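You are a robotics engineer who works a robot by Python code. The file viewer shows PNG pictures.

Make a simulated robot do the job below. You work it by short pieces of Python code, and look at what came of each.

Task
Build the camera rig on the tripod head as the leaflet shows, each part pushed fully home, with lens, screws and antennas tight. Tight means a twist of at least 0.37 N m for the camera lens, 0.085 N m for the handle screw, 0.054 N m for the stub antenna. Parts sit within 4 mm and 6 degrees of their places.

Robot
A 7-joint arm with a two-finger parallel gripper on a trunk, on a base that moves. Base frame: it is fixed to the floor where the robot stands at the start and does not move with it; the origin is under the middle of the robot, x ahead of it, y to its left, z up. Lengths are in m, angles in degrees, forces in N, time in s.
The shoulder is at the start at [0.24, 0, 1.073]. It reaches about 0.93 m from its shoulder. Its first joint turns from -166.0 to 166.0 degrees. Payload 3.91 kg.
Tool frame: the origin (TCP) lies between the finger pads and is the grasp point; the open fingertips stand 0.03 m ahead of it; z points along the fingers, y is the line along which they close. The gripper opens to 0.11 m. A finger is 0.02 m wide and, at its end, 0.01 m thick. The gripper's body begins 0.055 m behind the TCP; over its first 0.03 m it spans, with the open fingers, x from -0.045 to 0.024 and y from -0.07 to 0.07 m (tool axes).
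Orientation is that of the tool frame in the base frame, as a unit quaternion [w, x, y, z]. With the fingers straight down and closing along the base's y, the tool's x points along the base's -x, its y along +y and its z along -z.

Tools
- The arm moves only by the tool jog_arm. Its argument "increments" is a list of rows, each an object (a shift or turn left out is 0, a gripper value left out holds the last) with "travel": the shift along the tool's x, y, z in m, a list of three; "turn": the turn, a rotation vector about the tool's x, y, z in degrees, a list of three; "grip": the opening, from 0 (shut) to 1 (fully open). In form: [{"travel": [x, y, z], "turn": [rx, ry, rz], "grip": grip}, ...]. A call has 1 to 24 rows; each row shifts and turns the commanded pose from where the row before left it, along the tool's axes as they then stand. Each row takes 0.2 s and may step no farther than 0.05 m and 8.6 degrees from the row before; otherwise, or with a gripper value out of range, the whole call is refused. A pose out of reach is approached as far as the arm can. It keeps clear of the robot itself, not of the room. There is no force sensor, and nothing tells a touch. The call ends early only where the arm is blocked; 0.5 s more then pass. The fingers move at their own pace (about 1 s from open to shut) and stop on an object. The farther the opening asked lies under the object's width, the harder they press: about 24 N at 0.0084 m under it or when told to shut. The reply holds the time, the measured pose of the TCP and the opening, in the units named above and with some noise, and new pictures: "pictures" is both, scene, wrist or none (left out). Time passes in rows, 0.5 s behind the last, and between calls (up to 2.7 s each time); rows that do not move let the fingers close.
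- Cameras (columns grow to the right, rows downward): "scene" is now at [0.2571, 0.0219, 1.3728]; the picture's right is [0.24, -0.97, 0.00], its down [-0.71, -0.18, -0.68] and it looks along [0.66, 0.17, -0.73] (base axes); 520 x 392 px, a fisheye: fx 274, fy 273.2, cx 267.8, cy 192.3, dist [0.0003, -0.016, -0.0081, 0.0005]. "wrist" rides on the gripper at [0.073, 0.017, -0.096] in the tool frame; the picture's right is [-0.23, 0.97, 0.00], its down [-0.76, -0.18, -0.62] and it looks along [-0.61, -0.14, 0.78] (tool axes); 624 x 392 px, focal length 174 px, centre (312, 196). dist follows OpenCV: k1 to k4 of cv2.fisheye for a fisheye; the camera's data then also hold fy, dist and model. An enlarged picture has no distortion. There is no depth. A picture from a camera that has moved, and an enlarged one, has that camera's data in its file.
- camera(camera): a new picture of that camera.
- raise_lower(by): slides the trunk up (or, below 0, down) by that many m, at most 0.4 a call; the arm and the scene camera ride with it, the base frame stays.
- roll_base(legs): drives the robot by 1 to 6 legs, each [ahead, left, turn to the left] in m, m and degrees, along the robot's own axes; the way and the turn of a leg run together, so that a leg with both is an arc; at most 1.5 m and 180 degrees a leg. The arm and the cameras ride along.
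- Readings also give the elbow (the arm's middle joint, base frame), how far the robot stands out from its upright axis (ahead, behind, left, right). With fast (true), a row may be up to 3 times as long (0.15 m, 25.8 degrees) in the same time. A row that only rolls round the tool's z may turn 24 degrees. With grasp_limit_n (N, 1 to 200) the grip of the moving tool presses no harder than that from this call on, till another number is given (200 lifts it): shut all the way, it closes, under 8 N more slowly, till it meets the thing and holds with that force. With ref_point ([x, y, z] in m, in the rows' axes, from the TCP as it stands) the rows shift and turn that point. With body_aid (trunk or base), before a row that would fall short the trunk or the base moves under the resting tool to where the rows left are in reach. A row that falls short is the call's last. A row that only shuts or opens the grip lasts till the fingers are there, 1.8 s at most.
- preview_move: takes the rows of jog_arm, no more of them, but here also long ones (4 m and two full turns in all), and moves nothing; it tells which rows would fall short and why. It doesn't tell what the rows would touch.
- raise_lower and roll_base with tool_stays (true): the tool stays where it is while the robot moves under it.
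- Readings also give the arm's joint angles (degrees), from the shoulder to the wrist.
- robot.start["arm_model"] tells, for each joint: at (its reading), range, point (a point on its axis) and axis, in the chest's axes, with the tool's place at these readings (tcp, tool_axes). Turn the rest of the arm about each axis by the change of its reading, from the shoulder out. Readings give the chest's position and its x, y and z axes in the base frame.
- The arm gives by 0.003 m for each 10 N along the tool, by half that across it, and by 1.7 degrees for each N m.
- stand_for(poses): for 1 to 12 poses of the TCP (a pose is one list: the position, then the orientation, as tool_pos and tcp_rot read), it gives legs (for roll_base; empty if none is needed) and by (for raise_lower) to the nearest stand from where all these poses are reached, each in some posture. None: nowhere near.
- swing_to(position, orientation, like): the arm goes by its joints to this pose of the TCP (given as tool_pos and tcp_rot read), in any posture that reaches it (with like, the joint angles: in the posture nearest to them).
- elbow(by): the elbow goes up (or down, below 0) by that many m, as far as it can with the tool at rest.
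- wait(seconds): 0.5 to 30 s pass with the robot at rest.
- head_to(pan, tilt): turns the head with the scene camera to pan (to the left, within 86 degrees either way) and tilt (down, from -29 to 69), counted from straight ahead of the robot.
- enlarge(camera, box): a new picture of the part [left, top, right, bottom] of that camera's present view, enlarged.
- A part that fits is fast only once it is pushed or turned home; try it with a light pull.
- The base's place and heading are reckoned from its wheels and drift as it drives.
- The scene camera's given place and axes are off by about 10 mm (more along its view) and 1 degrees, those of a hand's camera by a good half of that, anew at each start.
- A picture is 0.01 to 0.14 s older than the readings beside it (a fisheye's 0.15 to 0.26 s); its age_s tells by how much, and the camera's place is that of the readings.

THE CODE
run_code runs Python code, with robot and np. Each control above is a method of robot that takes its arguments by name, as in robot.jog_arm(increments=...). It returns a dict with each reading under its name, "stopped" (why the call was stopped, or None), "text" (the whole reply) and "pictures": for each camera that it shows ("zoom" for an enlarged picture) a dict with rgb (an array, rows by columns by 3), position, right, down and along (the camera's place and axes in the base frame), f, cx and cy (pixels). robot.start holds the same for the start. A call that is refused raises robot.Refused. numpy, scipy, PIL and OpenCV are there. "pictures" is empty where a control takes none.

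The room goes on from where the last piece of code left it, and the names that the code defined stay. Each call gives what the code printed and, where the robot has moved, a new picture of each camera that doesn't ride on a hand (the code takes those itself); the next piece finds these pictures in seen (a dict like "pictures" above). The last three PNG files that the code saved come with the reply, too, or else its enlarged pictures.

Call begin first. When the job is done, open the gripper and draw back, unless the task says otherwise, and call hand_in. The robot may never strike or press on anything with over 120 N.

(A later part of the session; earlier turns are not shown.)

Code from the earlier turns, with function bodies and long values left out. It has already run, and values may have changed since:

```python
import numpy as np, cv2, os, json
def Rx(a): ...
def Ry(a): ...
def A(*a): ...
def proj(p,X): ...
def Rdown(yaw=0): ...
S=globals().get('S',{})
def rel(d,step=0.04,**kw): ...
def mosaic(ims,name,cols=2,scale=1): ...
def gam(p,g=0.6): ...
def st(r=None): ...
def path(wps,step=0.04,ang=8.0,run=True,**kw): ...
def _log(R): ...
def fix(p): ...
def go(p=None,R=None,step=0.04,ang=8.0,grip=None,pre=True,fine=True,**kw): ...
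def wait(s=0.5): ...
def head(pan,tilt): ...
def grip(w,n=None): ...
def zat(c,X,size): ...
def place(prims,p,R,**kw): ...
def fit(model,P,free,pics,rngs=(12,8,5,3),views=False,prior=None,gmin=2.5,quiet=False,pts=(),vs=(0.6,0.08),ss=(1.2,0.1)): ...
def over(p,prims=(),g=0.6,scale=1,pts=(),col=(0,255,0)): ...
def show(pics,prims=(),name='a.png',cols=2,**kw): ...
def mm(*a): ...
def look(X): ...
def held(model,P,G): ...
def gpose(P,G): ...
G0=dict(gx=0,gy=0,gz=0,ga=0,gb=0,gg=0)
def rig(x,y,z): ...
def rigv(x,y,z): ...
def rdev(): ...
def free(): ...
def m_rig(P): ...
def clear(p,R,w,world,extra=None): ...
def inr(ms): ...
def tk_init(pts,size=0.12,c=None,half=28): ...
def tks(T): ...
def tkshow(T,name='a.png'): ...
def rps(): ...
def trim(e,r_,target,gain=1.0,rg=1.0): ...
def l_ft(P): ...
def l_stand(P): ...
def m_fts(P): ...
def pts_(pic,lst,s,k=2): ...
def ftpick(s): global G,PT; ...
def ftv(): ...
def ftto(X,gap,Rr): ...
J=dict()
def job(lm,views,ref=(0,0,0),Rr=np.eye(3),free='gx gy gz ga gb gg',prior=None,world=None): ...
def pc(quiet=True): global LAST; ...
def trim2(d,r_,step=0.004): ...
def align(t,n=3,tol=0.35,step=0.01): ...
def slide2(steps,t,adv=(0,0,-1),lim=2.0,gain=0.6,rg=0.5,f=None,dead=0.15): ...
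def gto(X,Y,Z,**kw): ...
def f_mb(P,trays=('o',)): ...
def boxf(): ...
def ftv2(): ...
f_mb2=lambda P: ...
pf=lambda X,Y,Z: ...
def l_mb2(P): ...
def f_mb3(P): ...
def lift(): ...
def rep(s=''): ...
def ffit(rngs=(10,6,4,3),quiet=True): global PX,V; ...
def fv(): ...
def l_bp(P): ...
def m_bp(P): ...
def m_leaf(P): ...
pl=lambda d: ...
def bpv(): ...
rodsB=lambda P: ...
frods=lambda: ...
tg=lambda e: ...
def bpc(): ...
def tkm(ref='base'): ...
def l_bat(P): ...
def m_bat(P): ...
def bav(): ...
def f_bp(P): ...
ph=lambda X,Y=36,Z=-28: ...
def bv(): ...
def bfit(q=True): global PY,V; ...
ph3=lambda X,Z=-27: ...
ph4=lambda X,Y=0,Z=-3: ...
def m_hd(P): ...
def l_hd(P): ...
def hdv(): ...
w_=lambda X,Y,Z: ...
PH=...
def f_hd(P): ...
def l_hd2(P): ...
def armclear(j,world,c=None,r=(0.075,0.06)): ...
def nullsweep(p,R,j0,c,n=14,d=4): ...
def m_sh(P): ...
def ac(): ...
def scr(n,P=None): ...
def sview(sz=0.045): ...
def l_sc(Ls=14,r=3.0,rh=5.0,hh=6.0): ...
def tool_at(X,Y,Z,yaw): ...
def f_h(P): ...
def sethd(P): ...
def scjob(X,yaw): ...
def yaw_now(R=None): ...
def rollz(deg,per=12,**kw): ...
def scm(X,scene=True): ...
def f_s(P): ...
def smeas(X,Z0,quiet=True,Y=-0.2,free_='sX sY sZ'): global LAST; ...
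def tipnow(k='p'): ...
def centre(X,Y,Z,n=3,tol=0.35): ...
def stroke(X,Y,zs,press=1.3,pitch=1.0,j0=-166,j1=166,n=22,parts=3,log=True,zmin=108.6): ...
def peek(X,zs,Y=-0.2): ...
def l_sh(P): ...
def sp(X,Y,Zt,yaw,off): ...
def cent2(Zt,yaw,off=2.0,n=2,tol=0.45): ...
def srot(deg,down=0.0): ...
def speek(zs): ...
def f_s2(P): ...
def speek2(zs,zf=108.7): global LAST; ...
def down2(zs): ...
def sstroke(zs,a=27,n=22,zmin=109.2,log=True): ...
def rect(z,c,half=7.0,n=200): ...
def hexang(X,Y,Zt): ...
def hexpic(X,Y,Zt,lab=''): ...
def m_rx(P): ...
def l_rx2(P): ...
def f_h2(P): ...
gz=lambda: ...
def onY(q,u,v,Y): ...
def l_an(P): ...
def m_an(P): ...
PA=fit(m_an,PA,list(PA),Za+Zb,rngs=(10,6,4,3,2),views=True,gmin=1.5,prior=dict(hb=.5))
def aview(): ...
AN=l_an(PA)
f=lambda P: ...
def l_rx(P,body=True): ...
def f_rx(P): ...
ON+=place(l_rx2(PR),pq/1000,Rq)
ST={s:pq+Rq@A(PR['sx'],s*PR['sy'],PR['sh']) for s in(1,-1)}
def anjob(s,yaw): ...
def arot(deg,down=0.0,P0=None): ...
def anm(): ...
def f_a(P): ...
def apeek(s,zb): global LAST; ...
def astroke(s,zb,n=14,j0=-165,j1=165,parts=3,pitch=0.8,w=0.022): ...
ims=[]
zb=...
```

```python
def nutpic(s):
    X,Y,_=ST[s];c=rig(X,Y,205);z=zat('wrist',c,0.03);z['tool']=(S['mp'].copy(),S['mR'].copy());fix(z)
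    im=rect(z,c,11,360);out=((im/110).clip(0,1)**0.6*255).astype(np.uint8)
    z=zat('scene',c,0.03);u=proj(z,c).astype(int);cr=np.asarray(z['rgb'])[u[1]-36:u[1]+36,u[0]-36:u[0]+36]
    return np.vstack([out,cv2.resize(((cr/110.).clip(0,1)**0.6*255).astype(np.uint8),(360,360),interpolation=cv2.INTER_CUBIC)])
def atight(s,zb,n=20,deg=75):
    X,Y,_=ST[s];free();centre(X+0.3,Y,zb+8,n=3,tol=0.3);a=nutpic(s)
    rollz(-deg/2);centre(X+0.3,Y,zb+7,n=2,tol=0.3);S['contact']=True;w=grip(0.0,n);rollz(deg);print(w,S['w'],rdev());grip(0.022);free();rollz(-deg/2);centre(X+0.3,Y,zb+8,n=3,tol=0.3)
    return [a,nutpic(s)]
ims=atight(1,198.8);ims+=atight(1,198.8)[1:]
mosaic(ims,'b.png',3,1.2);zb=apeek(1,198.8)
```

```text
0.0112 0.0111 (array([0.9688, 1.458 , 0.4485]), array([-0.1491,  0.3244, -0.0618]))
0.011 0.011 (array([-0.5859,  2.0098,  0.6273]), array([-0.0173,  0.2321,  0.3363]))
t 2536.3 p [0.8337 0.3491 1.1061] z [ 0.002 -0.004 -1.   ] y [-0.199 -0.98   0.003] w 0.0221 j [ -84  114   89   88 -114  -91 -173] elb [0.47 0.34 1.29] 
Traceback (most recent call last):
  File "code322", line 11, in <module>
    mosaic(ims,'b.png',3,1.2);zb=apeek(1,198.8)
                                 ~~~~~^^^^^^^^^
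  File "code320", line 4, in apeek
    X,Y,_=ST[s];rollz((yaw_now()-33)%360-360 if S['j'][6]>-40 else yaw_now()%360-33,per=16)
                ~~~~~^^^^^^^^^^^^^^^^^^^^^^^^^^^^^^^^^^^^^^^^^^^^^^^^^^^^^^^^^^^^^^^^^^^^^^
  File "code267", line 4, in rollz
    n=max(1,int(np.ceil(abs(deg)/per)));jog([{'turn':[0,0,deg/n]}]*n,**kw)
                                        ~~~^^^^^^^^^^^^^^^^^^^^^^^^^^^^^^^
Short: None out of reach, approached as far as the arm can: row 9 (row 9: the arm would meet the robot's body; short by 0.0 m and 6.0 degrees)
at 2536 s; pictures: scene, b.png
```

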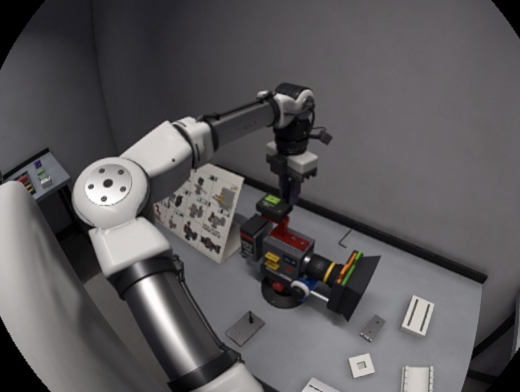

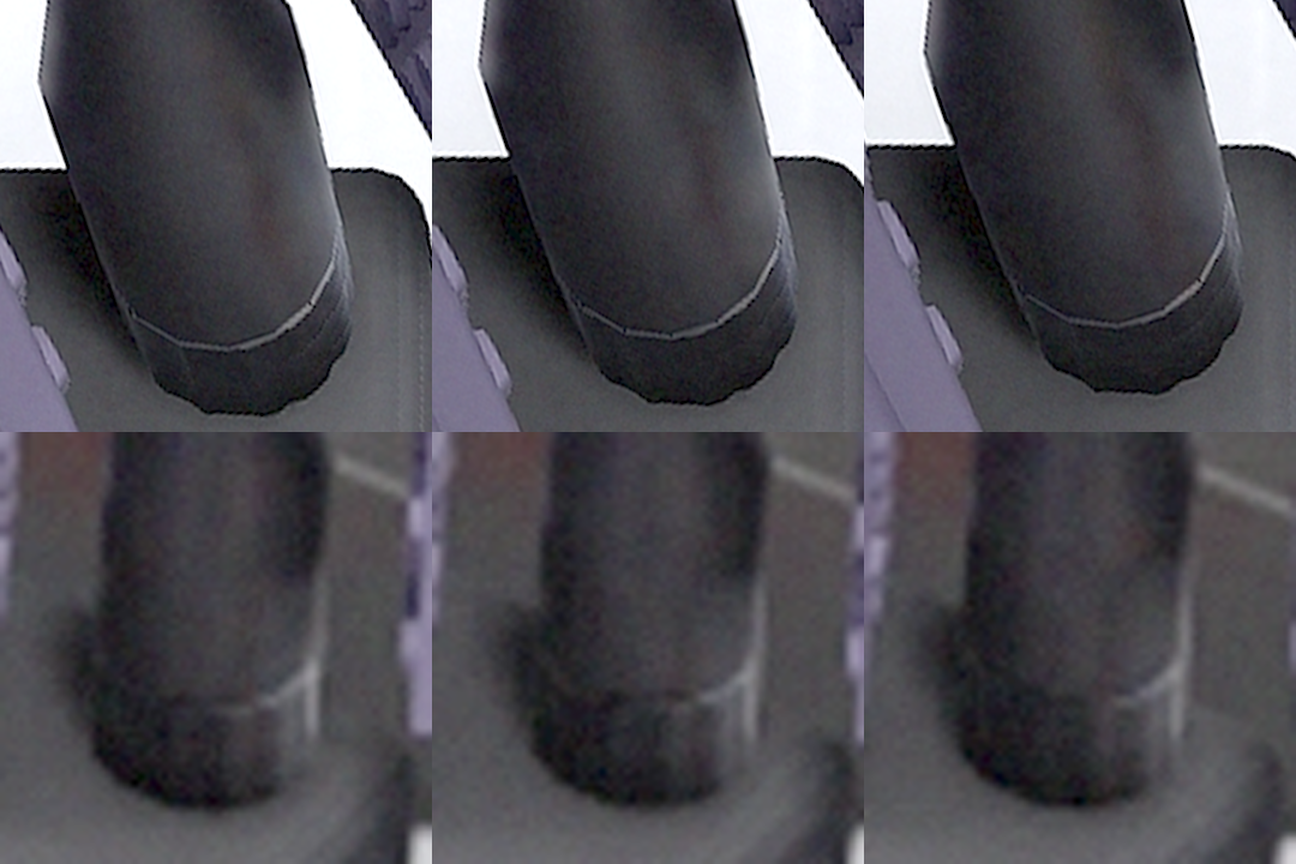

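```python
def apeek(s,zb):
    global LAST
    X,Y,_=ST[s];d=(yaw_now()-33+180)%360-180
    d=min((d,d-360,d+360),key=lambda x:abs(S['j'][6]+x+42))
    if abs(d)>1: rollz(d,per=16)
    Z=[zat('wrist',rig(X-8,Y*0.6,208),0.10),zat('scene',rig(X-10,Y*0.5,215),0.08)]
    P=fit(f_a,dict(PH,aX=X,aY=Y,aZ=zb,aa=0,ab=0),'aX aY aZ aa ab',Z,rngs=(8,5,3,2),views=True,prior=dict(aX=.15,aY=.15,aZ=2,aa=.3,ab=.3),vs=(1.5,.15),ss=(2,.1),gmin=1.5,quiet=True)
    LAST=(Z,f_a(P));print('antenna %.2f %.2f %.2f lean %.2f %.2f'%tuple(P[k] for k in('aX','aY','aZ','aa','ab')),'yaw %.0f'%yaw_now(),'elbow',S['r']['elbow'][2]);return P['aZ']
free();wait(0.5);print(tipnow(),tipnow('mp'),yaw_now())
zb=apeek(1,198.8);show(*LAST)
ON+=place(AN,mm(ST[1][0],ST[1][1],198.8),np.eye(3));W=dict(rig=m_rig(PH))
grip(0.03);rel(A(0,0,0.075),step=0.015);st()
WH='f';ca=mm(PA['xf'],PA['yf'],761.6)
print(clear(ca+A(0,0,0.037),Rdown(0),0.03,W),clear(ca+A(0,0,0.2),Rdown(0),0.03,W))
```

```text
[-18.49  18.53 206.81] [-18.38  18.42 206.64] 168.40611062764998
antenna -19.34 18.48 198.81 lean 0.05 0.01 yaw 33 elbow 1.2298
t 2542.0 p [0.8318 0.3491 1.1811] z [ 0.004 -0.004 -1.   ] y [-0.54   0.842 -0.006] w 0.0302 j [ -81  109   74   82 -108 -107  -38] elb [0.49 0.35 1.27] 
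{} {}
at 2542 s; pictures: scene, a.png
```

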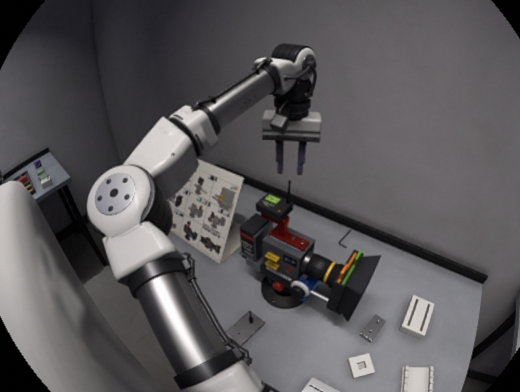

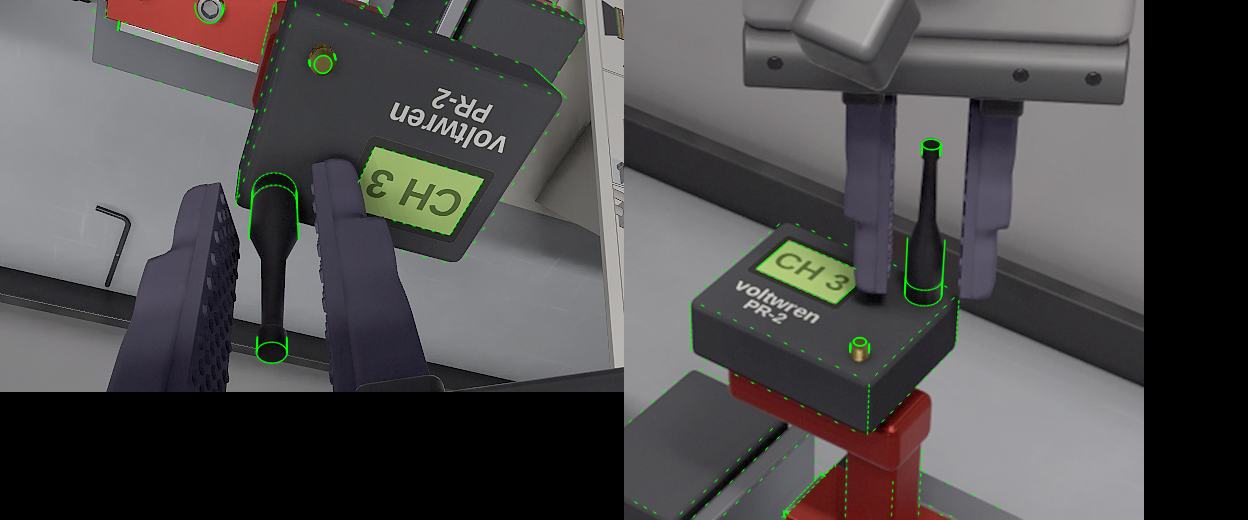

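```python
path([(A(0.72,0.335,1.185),Rdown(15)),(A(0.645,0.33,1.12),Rdown(0))]);go(A(0.65,0.33,0.90));st();print(ac())
go(ca+A(0,0,0.125),Rdown(0));head(35,38)
go(ca+A(0,0,0.03+0.035),Rdown(0),step=0.02)
Zc=[zat('wrist',ca+A(-0.01,0,0.02),0.10),zat('scene',ca+A(-0.01,0,0.02),0.10)]
PA2=fit(m_an,PA,'xf yf x y yaw zb',Zc,rngs=(8,4,3,2),views=True,gmin=1.5,prior=dict(zb=.4));show(Zc,m_an(PA2));st();print(ac())
```

```text
t 2546.2 p [0.6505 0.3308 0.9006] z [-0.001  0.004 -1.   ] y [0.001 1.    0.004] w 0.0302 j [-113   90   96  124  -86  -86  -11] elb [0.29 0.36 1.14] 
{'upper': 326, 'fore': 82}
fit n 397 med 0.42 inl 0.91 | xf=656.85(0.65) yf=329.78(0.58) x=631.67(0.68) y=331.11(0.62) yaw=-3.04(0.38) zb=761.69(0.35)
   ('s', 73, 1716) [-0.39  0.13 -0.09 -0.    0.03  0.01]
   ('v', 1716) [ 0.1  -0.03  0.07  0.01 -0.01  0.  ]
t 2551.0 p [0.6583 0.3295 0.8266] z [-0.001  0.002 -1.   ] y [-0.     1.     0.002] w 0.0302 j [-111   84  105  121  -76  -81  -11] elb [0.31 0.36 1.1 ] 
{'upper': 328, 'fore': 69}
at 2551 s; pictures: scene, a.png
```

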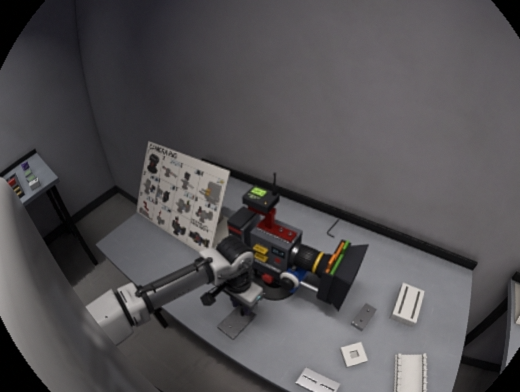

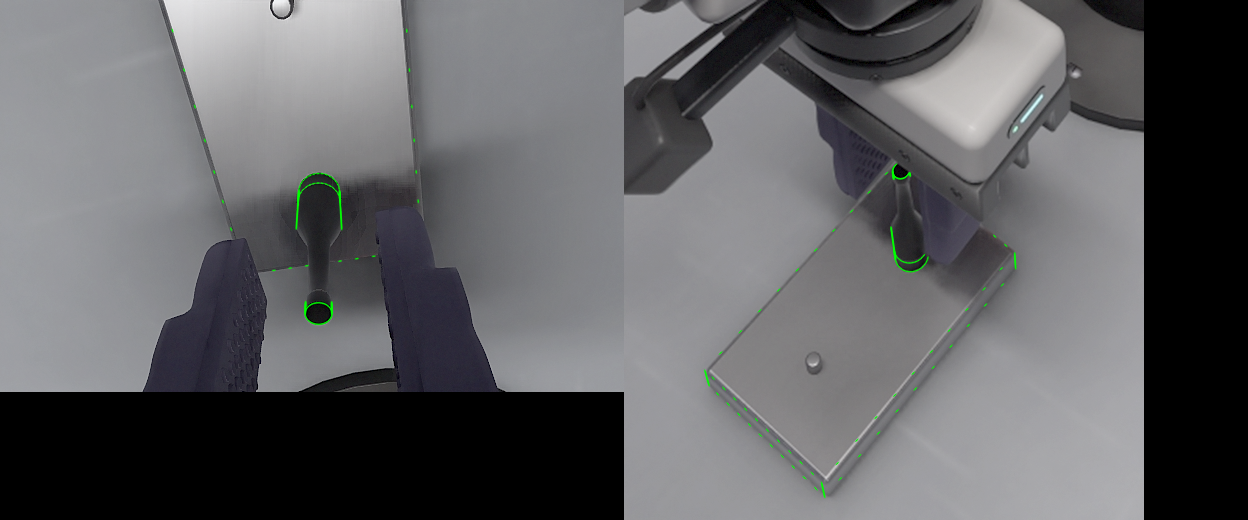

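```python
ca=mm(PA2['xf']+0.2,PA2['yf'],761.6)
go(ca+A(0,0,0.037),Rdown(0),step=0.01,fine=True);print((S['mp']-ca)*1000)
grip(0.018);S['contact']=True;print(grip(0.0,14),(S['mp']-ca)*1000,S['dev'].round(2))
G=(S['mR'].T@(ca-S['mp']),Rx(180));G[0][1]=0;print(G[0])
ok=True
for d in(2,3,5,10):
    rel(A(0,0,d/1000),step=0.004);print(d,S['w'],S['dev'].round(2))
    if S['dev'][2]<-2.8: ok=False;break
free();im0=gam(zat('wrist',ca+A(0,0,0.02),0.08))
if ok:
    go(A(0.645,0.33,0.90),Rdown(0),step=0.03);go(A(0.645,0.31,1.16),Rdown(0));go(A(0.72,0.25,1.20),Rdown(38));st();print(ac())
    look(S['p']+A(0,0,-0.03))
    Z=[zat('wrist',S['p']+S['R']@A(0,0,0.018),0.06),aview()]
    for y in(15,60): go(None,Rdown(y));Z.append(aview())
    f=lambda P:held(AN,P,G)
    Pq=fit(f,dict(G0,gc=22),'gx gy gz ga gb',Z,rngs=(14,10,6,4,3),views=True,prior=dict(gx=1.5,gy=.2,gz=.7,ga=.5,gb=3),ss=(2,0.1),gmin=1.5)
    mosaic([over(p,f(Pq)) for p in Z]+[im0],'a.png',3)
```

```text
[ 1.1971 -0.5615 38.9299]
0.0114 [ 1.2091 -0.5314 38.9783] [ 0.88 -0.38  1.45]
[0.0011 0.     0.039 ]
2 0.0114 [ 0.47 -0.26 -1.1 ]
3 0.0114 [0.06 0.53 0.43]
5 0.0114 [-0.22  0.89 -0.37]
10 0.0114 [-1.    2.3  -1.02]
t 2566.1 p [0.7205 0.2501 1.1993] z [-0.001 -0.001 -1.   ] y [-0.618  0.786 -0.   ] w 0.0114 j [ -97  111   63  110 -120 -106  -60] elb [0.39 0.35 1.29] 
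{'upper': 327, 'fore': 254}
fit n 436 med 0.29 inl 0.92 | gx=-0.88(0.32) gy=-0.17(0.10) gz=-0.42(0.49) ga=0.16(0.09) gb=-0.19(0.25)
   ('s', 74, 1728) [ 0.33 -1.08  0.79 -0.   -0.01 -0.02]
   ('s', 74, 1729) [-0.16 -0.4  -0.06 -0.04 -0.01 -0.  ]
   ('s', 74, 1731) [ 0.6  -1.42  0.29 -0.01 -0.   -0.02]
   ('v', 1728) [-0.03  0.1  -0.07 -0.   -0.01 -0.  ]
   ('v', 1729) [0.01 0.04 0.01 0.02 0.01 0.  ]
   ('v', 1731) [-0.05  0.13 -0.03 -0.   -0.01 -0.  ]
at 2571 s; pictures: scene, a.png
```

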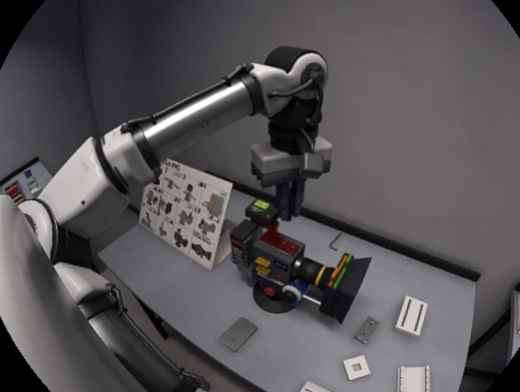

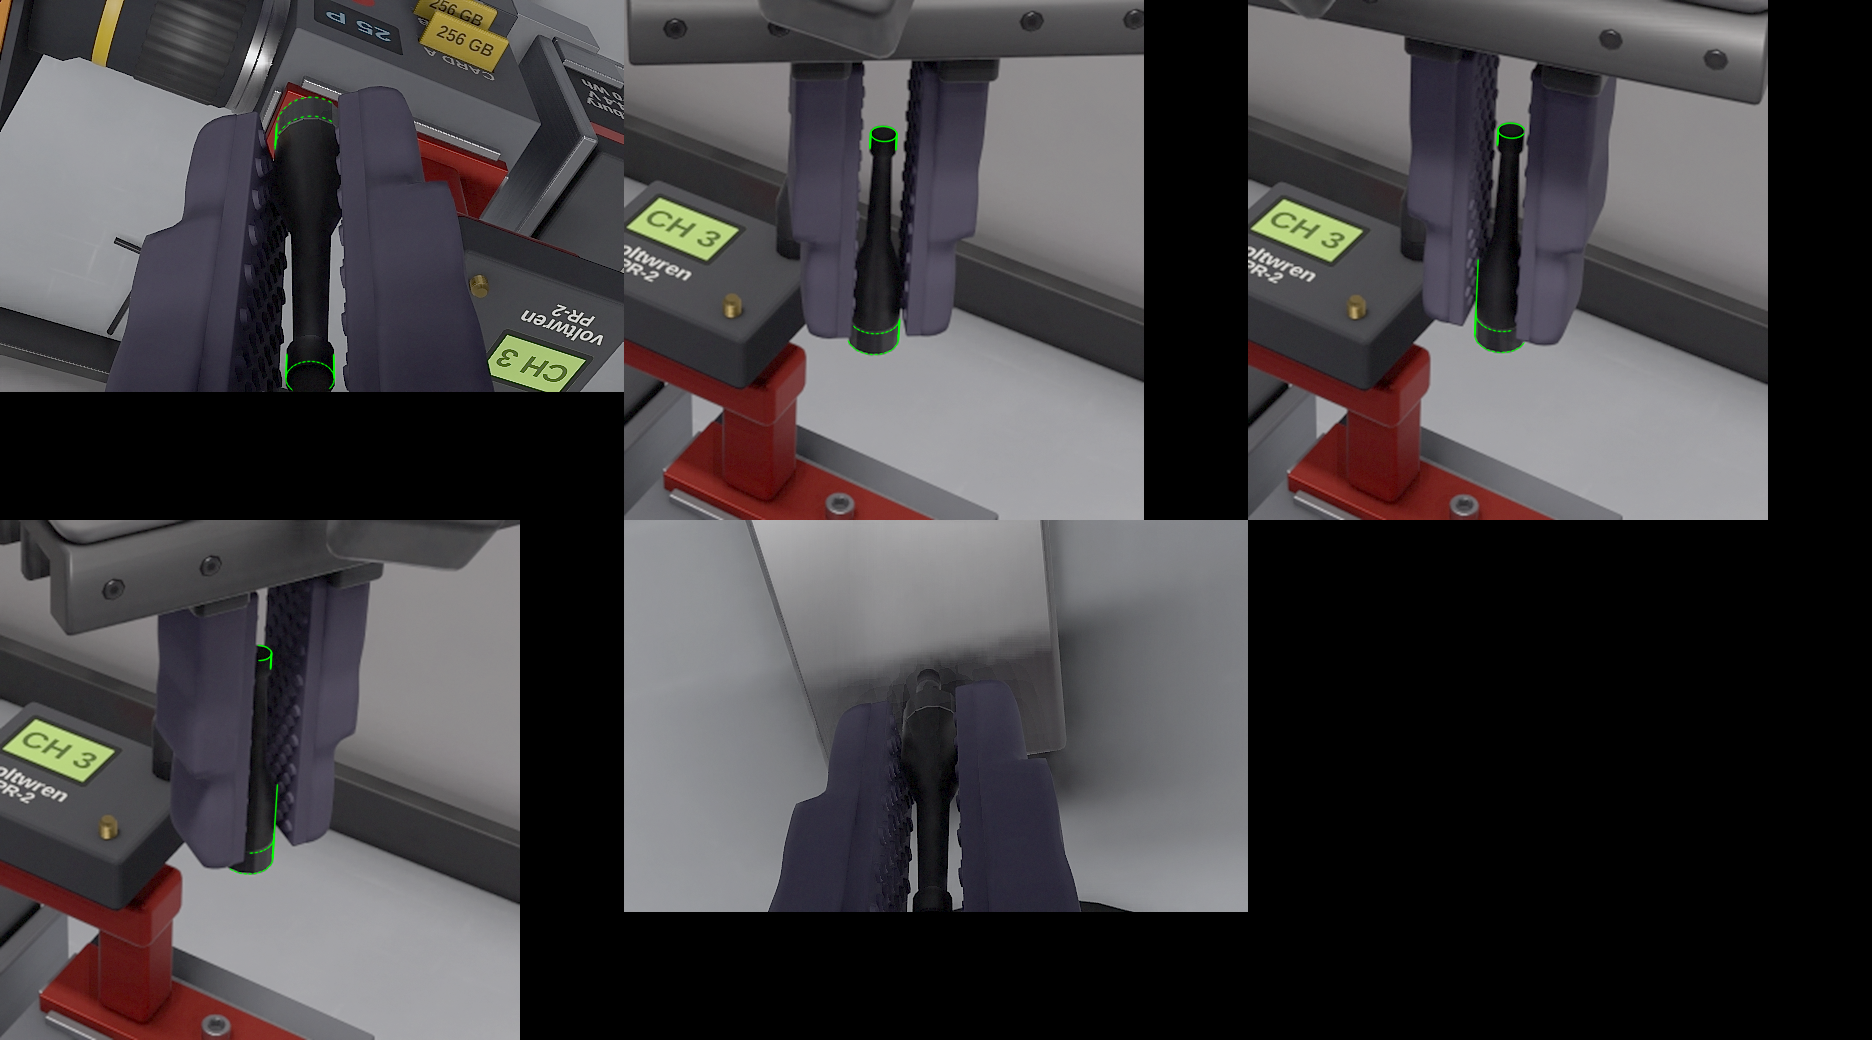

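```python
G=gpose(Pq,G);print(G[0],np.degrees(_log(Rx(180).T@G[1])))
A1=inr(ON[-5:])
for w in(0.0114,0.019): print(w,min(clear(rig(ST[-1][0],ST[-1][1],236),Rdown(y),w,dict(a=A1)).get('finger/a',99) for y in range(0,180,10)),clear(rig(ST[-1][0],ST[-1][1],236),Rdown(0),w,dict(a=A1)))
anjob(-1,33)
go(A(0.77,0.31,1.20),Rdown(33));gto(ST[-1][0],ST[-1][1]-8,275);gto(ST[-1][0],ST[-1][1],235,step=0.02);gto(ST[-1][0],ST[-1][1],213,step=0.01);st();print(ac())
look(rig(-20,0,190))
print(pc(False))
align((ST[-1][0],ST[-1][1],207.2),n=3,tol=0.4,step=0.004)
show(*LAST);mosaic([gam(z) for z in LAST[0]],'b.png',2,1.5)
```

```text
[ 0.0002 -0.0002  0.0386] [0.1591 0.1892 0.    ]
0.0114 10.6 {'finger/a': 21.6}
0.019 7.1 {'finger/a': 22.4}
t 2577.6 p [0.7959 0.3477 1.1206] z [-0.004  0.002 -1.   ] y [-0.544  0.839  0.004] w 0.0114 j [ -88  104   76   94 -105 -103  -42] elb [0.45 0.37 1.24] 
{'upper': 305, 'fore': 143}
fit n 1418 med 0.45 inl 0.86 | gx=-0.02(0.13) gy=-0.05(0.06) gz=-0.08(0.16) gb=0.19(0.20) ga=0.01(0.08)
   ('s', 75, 1738) [-0.29 -1.01  0.69  0.02 -0.    0.03]
   ('v', 1738) [ 0.02  0.55  0.21  0.04  0.05 -0.05]
(array([-19.89, -19.32, 213.31]), array([-0.21,  0.01, -0.07]))
  at [-19.89 -19.34 213.3 ] rot [-0.17  0.03 -0.07]
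  at [-19.06 -20.4  207.31] rot [-0.24 -0.07 -0.1 ]
  at [-19.42 -19.69 206.73] rot [ 0.49 -0.22 -0.1 ]
  at [-19.17 -19.72 206.67] rot [0.13 0.26 0.37]
at 2581 s; pictures: scene, a.png, b.png
```

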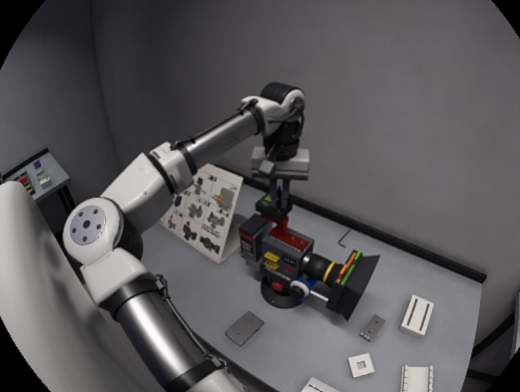

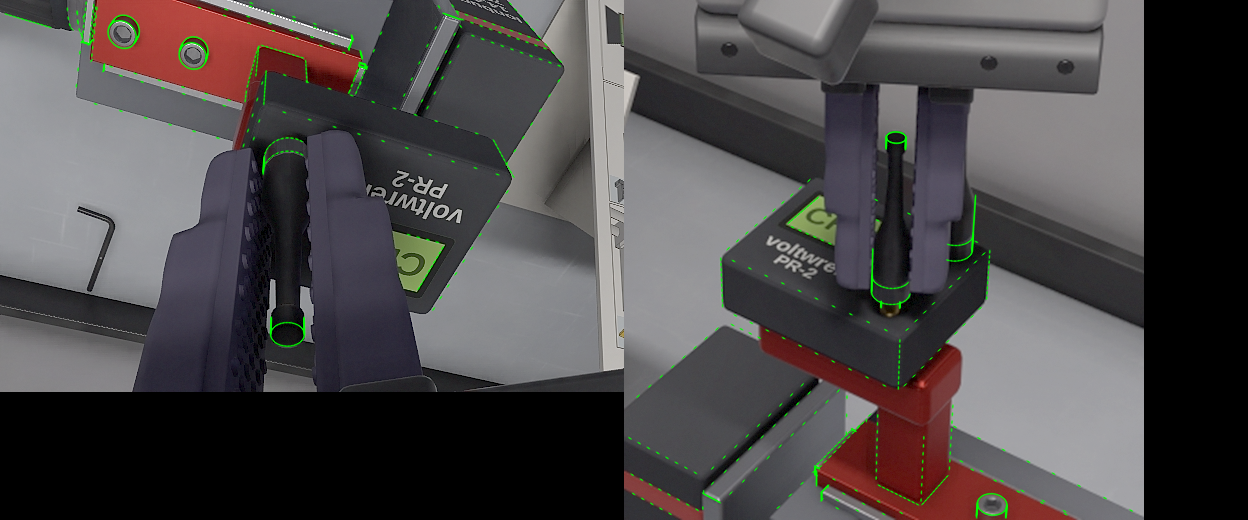

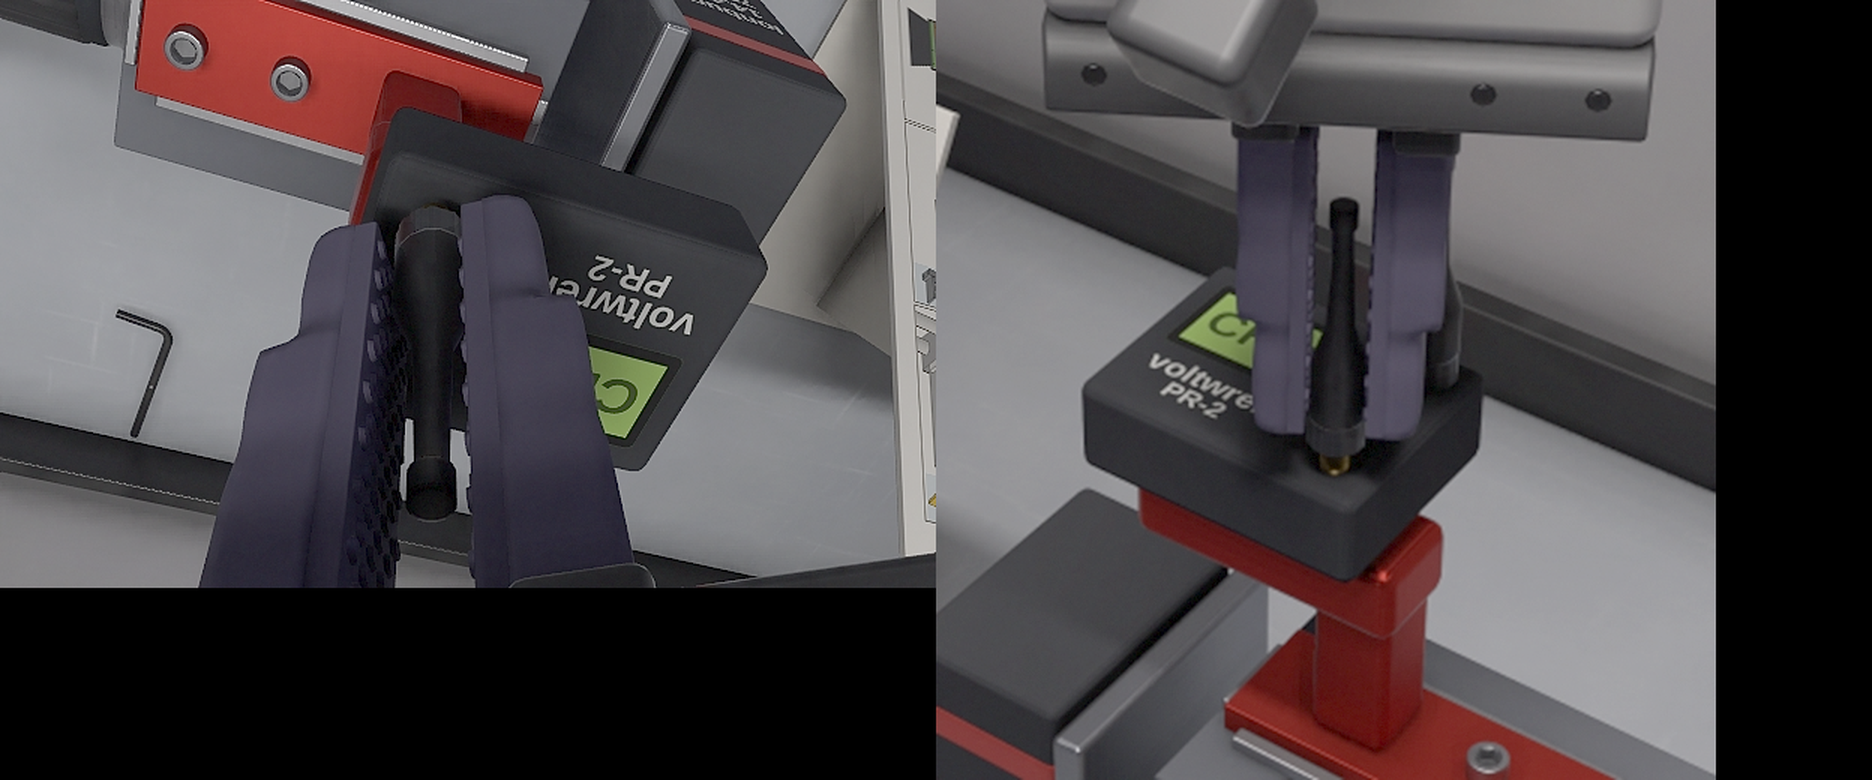

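```python
ok=slide2([1.0,0.8,0.8,0.8,0.8,0.8,0.8,0.8,0.6],(ST[-1][0],ST[-1][1],190),lim=1.2,f=gz,gain=0.4,rg=0.2)
show(*LAST)
```

```text
at [-19.06 -19.9  206.4 ] rot [-0.08  0.12  0.11] lag 0.6 dev [-0.6 -0.7 -0.6] [-0.1  0.  -0.1] g -0.03 -0.12 0.14 w 0.0114
  at [-19.62 -19.2  205.82] rot [0.01 0.14 0.12] lag 0.8 dev [-0.8 -0.2  0.7] [-0.   0.  -0.1] g -0.03 -0.09 0.16 w 0.0114
  at [-19.68 -19.24 204.68] rot [0.04 0.13 0.13] lag 0.5 dev [-0.4 -0.  -0.2] [-0.1  0.  -0.1] g -0.01 -0.06 0.13 w 0.0114
  at [-19.21 -20.07 203.65] rot [0.08 0.12 0.1 ] lag 0.3 dev [ 0.3 -0.6 -0.2] [-0.1  0.  -0.1] g -0.01 -0.06 0.08 w 0.0114
  at [-19.15 -20.06 203.66] rot [0.06 0.12 0.1 ] lag 1.1 dev [ 0.3 -0.8  0.6] [-0.1  0.  -0.1] g 0.00 -0.06 0.11 w 0.0114
  at [-18.87 -19.77 202.62] rot [0.01 0.2  0.15] lag 0.8 dev [ 0.8 -0.7  0.8] [-0.   0.1  0. ] g -0.02 -0.08 0.17 w 0.0114
  at [-19.31 -19.9  201.67] rot [0.01 0.09 0.12] lag 0.7 dev [ 0.  -0.9  0.2] [-0.1  0.1 -0.1] g -0.00 -0.05 0.16 w 0.0114
  at [-19.3  -19.9  201.64] rot [0.06 0.08 0.11] lag 1.5 dev [ 0.  -1.1  0.9] [-0.   0.1 -0.1] g -0.01 -0.05 0.16 w 0.0114
  stop: lag
at 2587 s; pictures: scene, a.png
```

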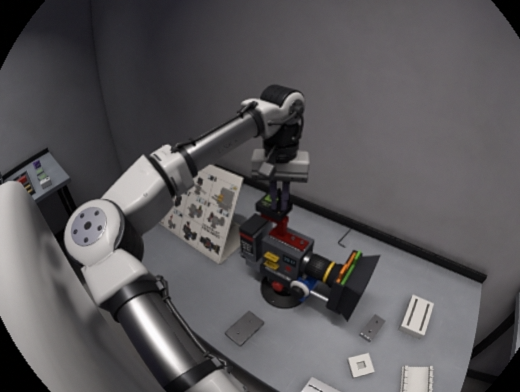

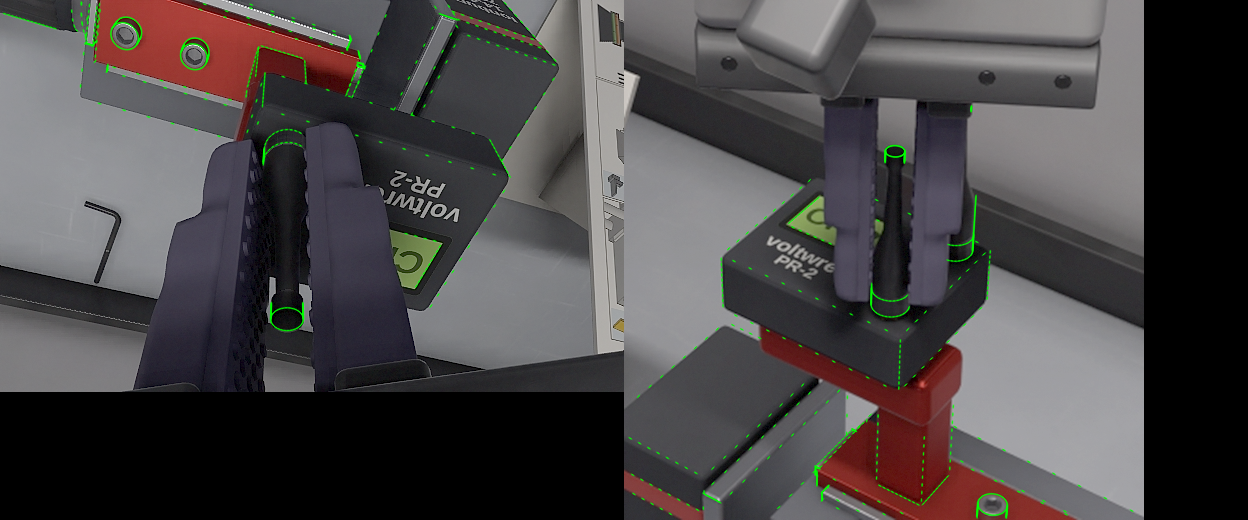

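```python
J['prior'].update(gx=.3,gz=.4,gb=.6)
rel(rigv(0,-0.6,0),step=0.002);print(anm())
arot(-164-S['j'][6]);print(anm())
rel(rigv(0,0,-0.4),step=0.002)
for k in range(4):
    arot(82,down=0.2);print(anm())
d=rdev()[0][2];rel(rigv(0,0,d+0.9),step=0.002);print(anm());rel(rigv(0,0,0.9),step=0.002);print(anm())
show(*LAST)
```

```text
j7 -42 base [-19.3  -19.91 201.63] rot [-0.13 -0.03 -0.14] kin [-18.92 -19.45 201.42] dev [-0.1 -0.3  0.9] rdev [-0.14  0.02 -0.09] g 0.01 -0.10 0.27 w 0.0114
j7 -161 base [-19.16 -19.15 200.17] rot [ 0.31 -0.33  0.31] kin [-18.59 -18.76 201.22] dev [0.2 0.2 0.7] rdev [ 0.03 -0.08  0.26] g -0.37 -0.43 0.69 w 0.0114
j7 -82 base [-19.12 -19.61 200.94] rot [-0.38 -0.58 -0.03] kin [-18.15 -18.89 199.77] dev [ 0.6  0.3 -0.1] rdev [-0.2  -0.17  0.06] g -0.63 -0.84 0.70 w 0.0114
j7 0 base [-19.41 -20.03 201.01] rot [-0.4   0.29 -0.08] kin [-19.2  -20.11 200.14] dev [-0.2 -0.9  0.4] rdev [-0.29  0.21 -0.14] g -0.55 -0.54 0.30 w 0.0114
j7 82 base [-19.29 -19.46 199.88] rot [-0.18  0.22  0.22] kin [-19.91 -19.87 200.65] dev [-0.9 -0.7  1.1] rdev [-0.24  0.23  0.09] g -0.55 -0.60 0.30 w 0.0114
j7 164 base [-19.51 -19.29 200.12] rot [ 0.11 -0.   -0.36] kin [-18.66 -18.99 200.21] dev [ 0.2 -0.   0.9] rdev [ 0.07  0.04 -0.31] g -0.51 -0.50 0.26 w 0.0114
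j7 164 base [-19.53 -19.24 200.14] rot [ 0.09 -0.09 -0.3 ] kin [-18.62 -19.02 200.25] dev [ 0.2 -0.  -0.9] rdev [ 0.02 -0.01 -0.28] g -0.49 -0.52 0.28 w 0.0114
j7 163 base [-19.47 -19.3  200.27] rot [-0.09 -0.08  0.  ] kin [-18.34 -18.71 200.17] dev [ 0.5  0.4 -1.8] rdev [-0.15  0.05  0.03] g -0.52 -0.51 0.27 w 0.0114
at 2603 s; pictures: scene, a.png
```

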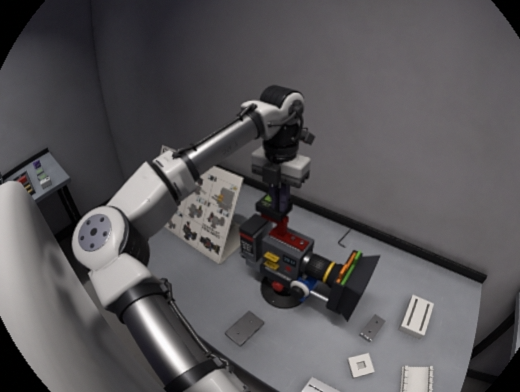

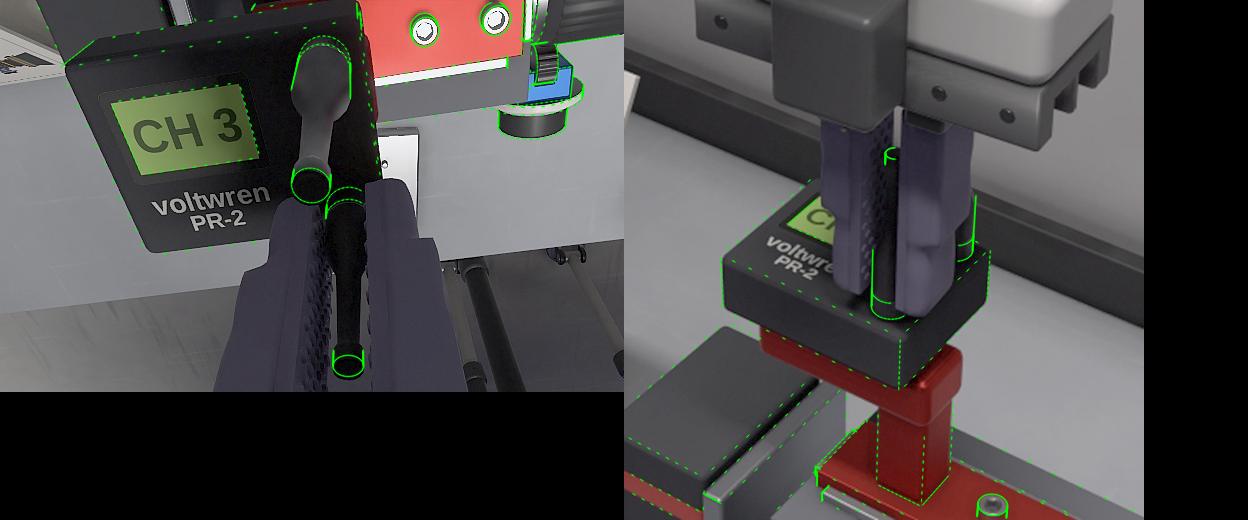

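```python
rel(rigv(0,0,-1.7),step=0.002);grip(0.020);free()
zb=apeek(-1,200.4);ims=[gam(LAST[0][1])]
for i in range(3):
    astroke(-1,zb,w=0.020);z0=zb;zb=apeek(-1,zb-0.6);ims.append(gam(LAST[0][1]))
    if zb<198.95: break
mosaic(ims,'b.png',4,0.9);show(*LAST)
```

```text
antenna -19.21 -19.52 200.61 lean 0.06 -0.20 yaw 33 elbow 1.2748
 grasp at [-18.98 -19.52 207.61] w 0.0117 dev [-0.4 -0.5 -0.9]
   j7 -57 tip [-18.94 -19.55 206.63] dev [ 0.2 -0.1 -1. ] [ 0.05  0.29 -0.23] 0.0117
   j7 53 tip [-18.23 -19.5  207.06] dev [ 0.7  0.2 -0.3] [-0.27  0.04 -0.48] 0.0117
   j7 162 tip [-19.52 -19.22 206.29] dev [-0.6  0.3 -0.8] [-0.08  0.48 -0.34] 0.0117
antenna -19.27 -19.55 200.03 lean 0.03 -0.06 yaw 33 elbow 1.2697
 grasp at [-19.15 -19.75 206.81] w 0.0117 dev [ 0.2 -0.3 -0.2]
   j7 -57 tip [-19.5  -19.52 206.09] dev [-0.4  0.3 -0.7] [-0.08 -0.13 -0.11] 0.0117
   j7 52 tip [-19.6  -18.49 205.73] dev [-0.2  1.2 -0.8] [-0.12  0.24 -0.07] 0.0117
   j7 162 tip [-19.24 -18.69 205.46] dev [ 0.2  0.7 -0.9] [-0.19  0.06 -0.28] 0.0117
antenna -19.31 -19.57 199.16 lean -0.01 -0.08 yaw 33 elbow 1.276
 grasp at [-18.94 -19.51 205.97] w 0.0115 dev [ 0.9  0.3 -0.2]
   j7 -58 tip [-19.72 -18.58 205.82] dev [-0.7  1.1 -0.1] [-0.31  0.14  0.14] 0.0115
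   j7 53 tip [-18.02 -18.9  205.19] dev [ 1.1  0.4 -0.5] [-0.44 -0.12  0.23] 0.012
   j7 162 tip [-18.91 -17.57 204.7 ] dev [-0.2  1.6 -0.8] [-0.39 -0.18 -0.01] 0.0116
antenna -19.28 -19.56 199.01 lean 0.01 -0.09 yaw 33 elbow 1.2741
at 2663 s; pictures: scene, b.png, a.png
```

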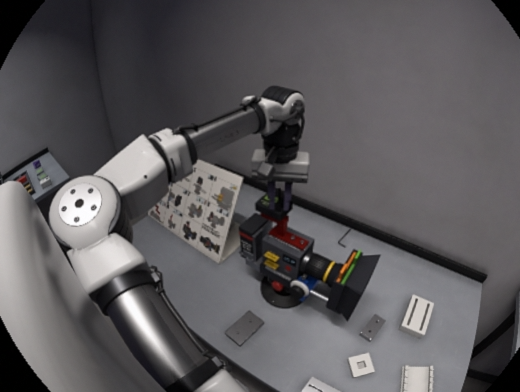

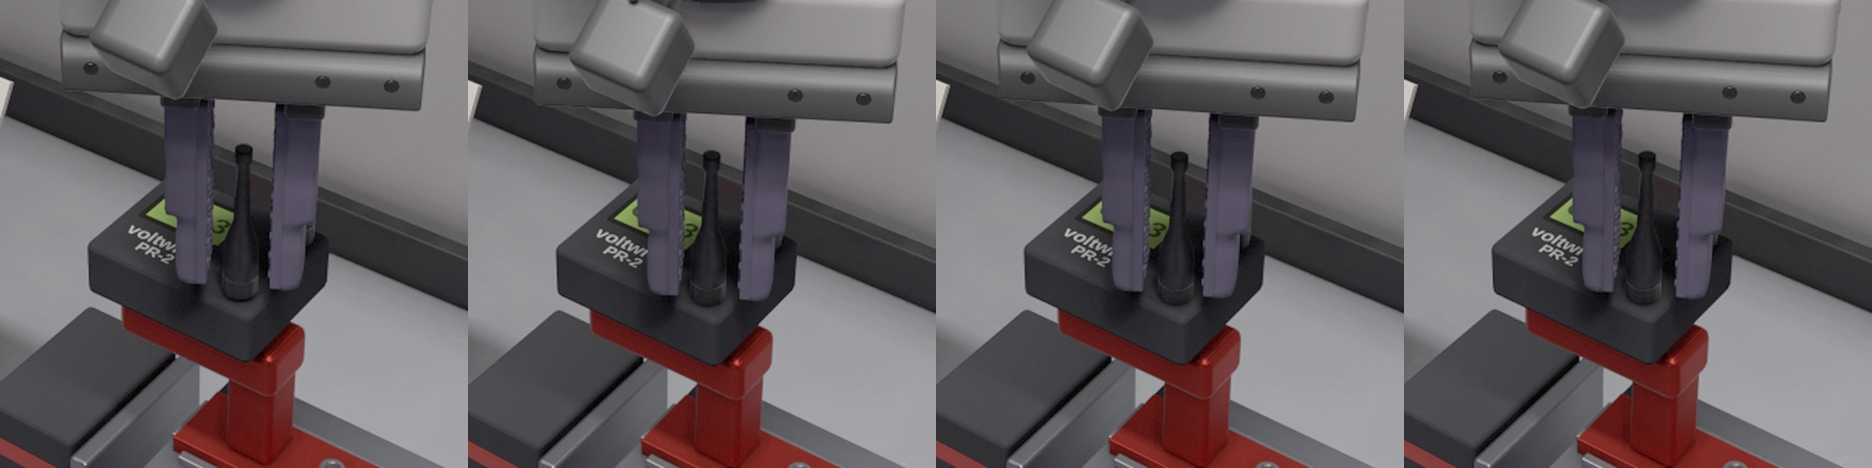

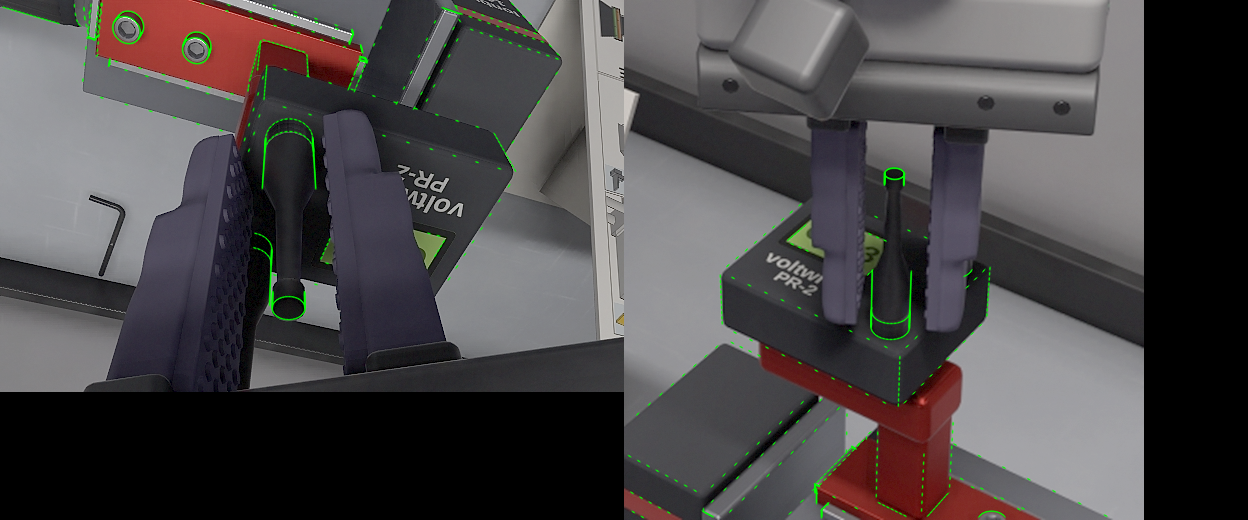

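```python
def atight(s,zb,n=20,deg=75,w=0.020):
    X,Y,_=ST[s];free();centre(X+0.3,Y,zb+8,n=3,tol=0.3);a=nutpic(s)
    rollz(-deg/2);centre(X+0.3,Y,zb+7,n=2,tol=0.3);S['contact']=True;ww=grip(0.0,n);rollz(deg);print(ww,S['w'],rdev());grip(w);free();rollz(-deg/2);centre(X+0.3,Y,zb+8,n=3,tol=0.3)
    return [a,nutpic(s)]
ims=atight(-1,198.9);ims+=atight(-1,198.9)[1:];ims+=atight(-1,198.9,deg=45)[1:]
mosaic(ims,'b.png',4,1.2);zb=apeek(-1,198.8)
```

```text
0.0115 0.0114 (array([ 0.6944,  0.879 , -0.261 ]), array([ 0.2095, -0.0578,  0.0383]))
0.0116 0.0111 (array([0.0204, 0.0216, 0.4046]), array([0.2052, 0.0987, 0.3984]))
0.0113 0.0108 (array([0.0223, 0.4115, 0.8853]), array([-0.2315,  0.0848,  0.2456]))
antenna -19.31 -19.55 199.09 lean 0.03 -0.07 yaw 33 elbow 1.2554
at 2694 s; pictures: scene, b.png
```

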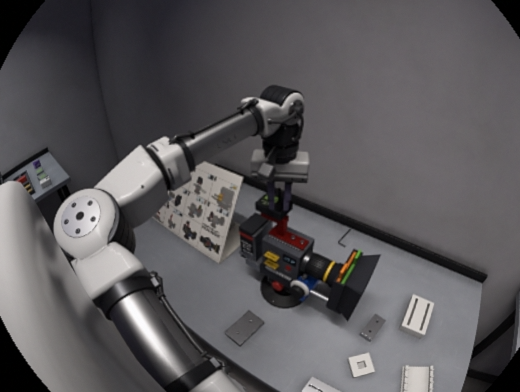

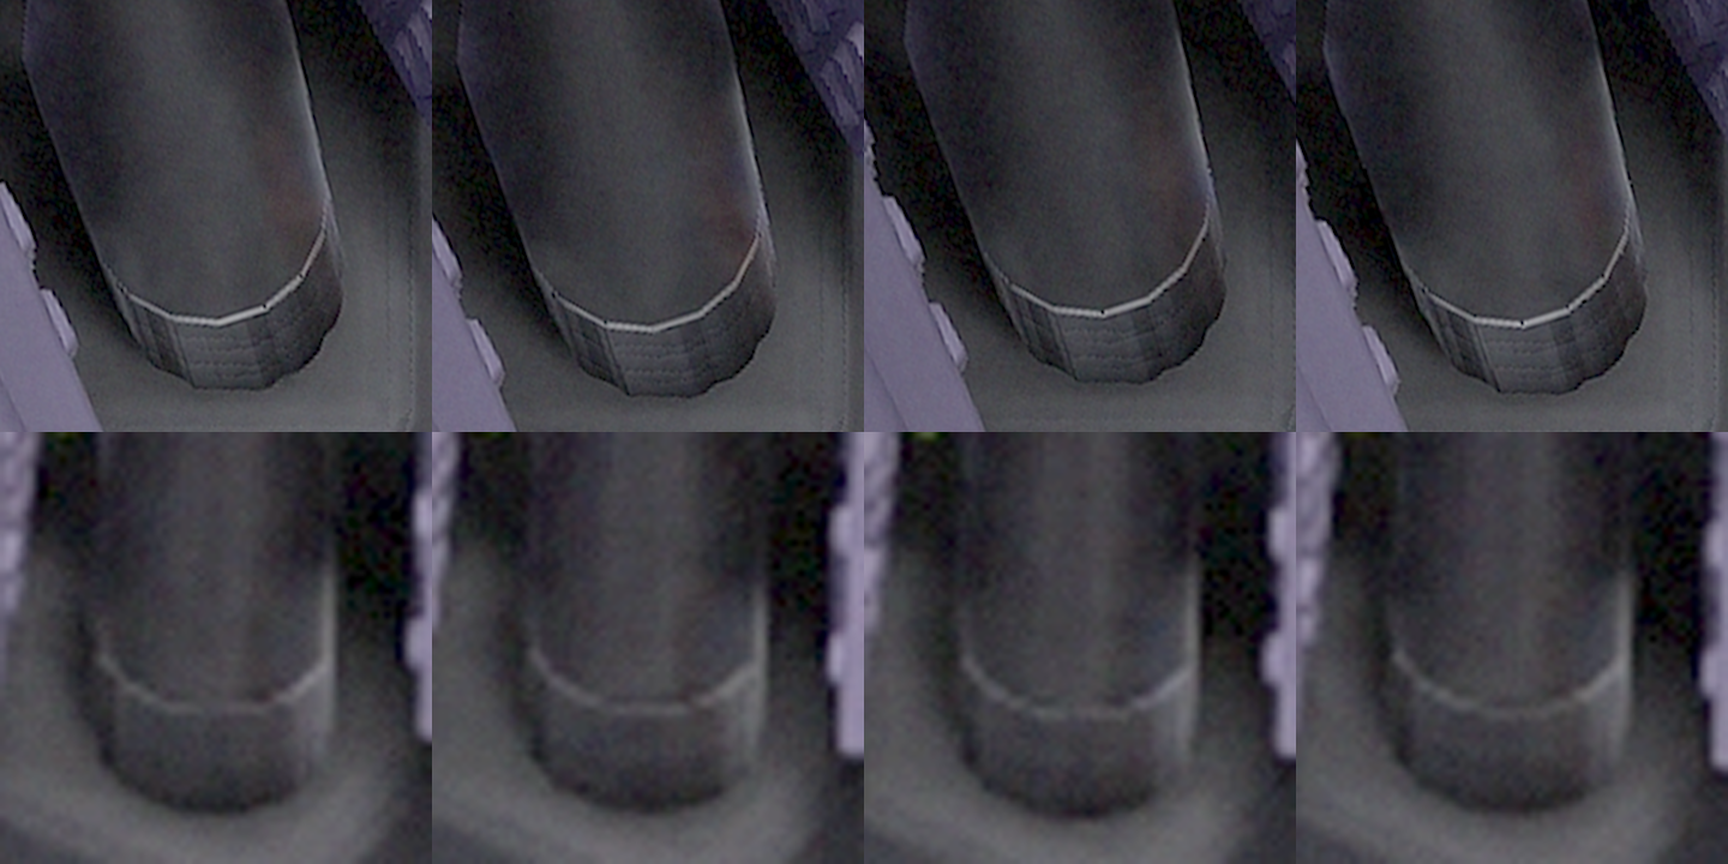

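```python
X,Y,_=ST[-1];centre(X+0.3,Y,206,n=3,tol=0.3);S['contact']=True;grip(0.0,14)
T=tk_init(dict(rx=rig(-78,-26,198),rx2=rig(-12,-26,178),base=rig(38,0,114)),0.18,half=22)
d=rdev()[0][2];print(d)
rel(rigv(0,0,d+1.0),step=0.002);print(rdev()[0].round(1),tks(T))
rel(rigv(0,0,1.2),step=0.002);print(rdev()[0].round(1),tks(T))
rel(rigv(0,0,-2.2),step=0.002);print(rdev()[0].round(1),tks(T))
grip(0.022);free()
ON+=place(AN,mm(ST[-1][0],ST[-1][1],198.9),np.eye(3));W=dict(rig=m_rig(PH))
rel(A(0,0,0.08),step=0.012);st()
tkshow(T,'b.png')
Z=[zat('scene',rig(30,0,90),0.50),zat('wrist',rig(20,0,90),0.5)]
show(Z,m_rig(PH))
```

```text
0.15911900938170298
[ 0.4 -0.1 -0.5] rx(0.22,-0.06) rx2(0.22,-0.04) base(0.23,-0.01)
[ 0.3 -0.1 -1.6] rx(-0.08,-0.14) rx2(-0.06,-0.10) base(-0.02,-0.07)
[-0.  -0.7  0.3] rx(-0.01,0.04) rx2(-0.06,0.01) base(-0.09,-0.00)
t 2702.1 p [0.7952 0.3472 1.1849] z [ 0.    -0.001 -1.   ] y [-0.545  0.839 -0.001] w 0.0224 j [ -88  112   75   89 -112 -105  -39] elb [0.45 0.35 1.29]
at 2702 s; pictures: scene, b.png, a.png
```

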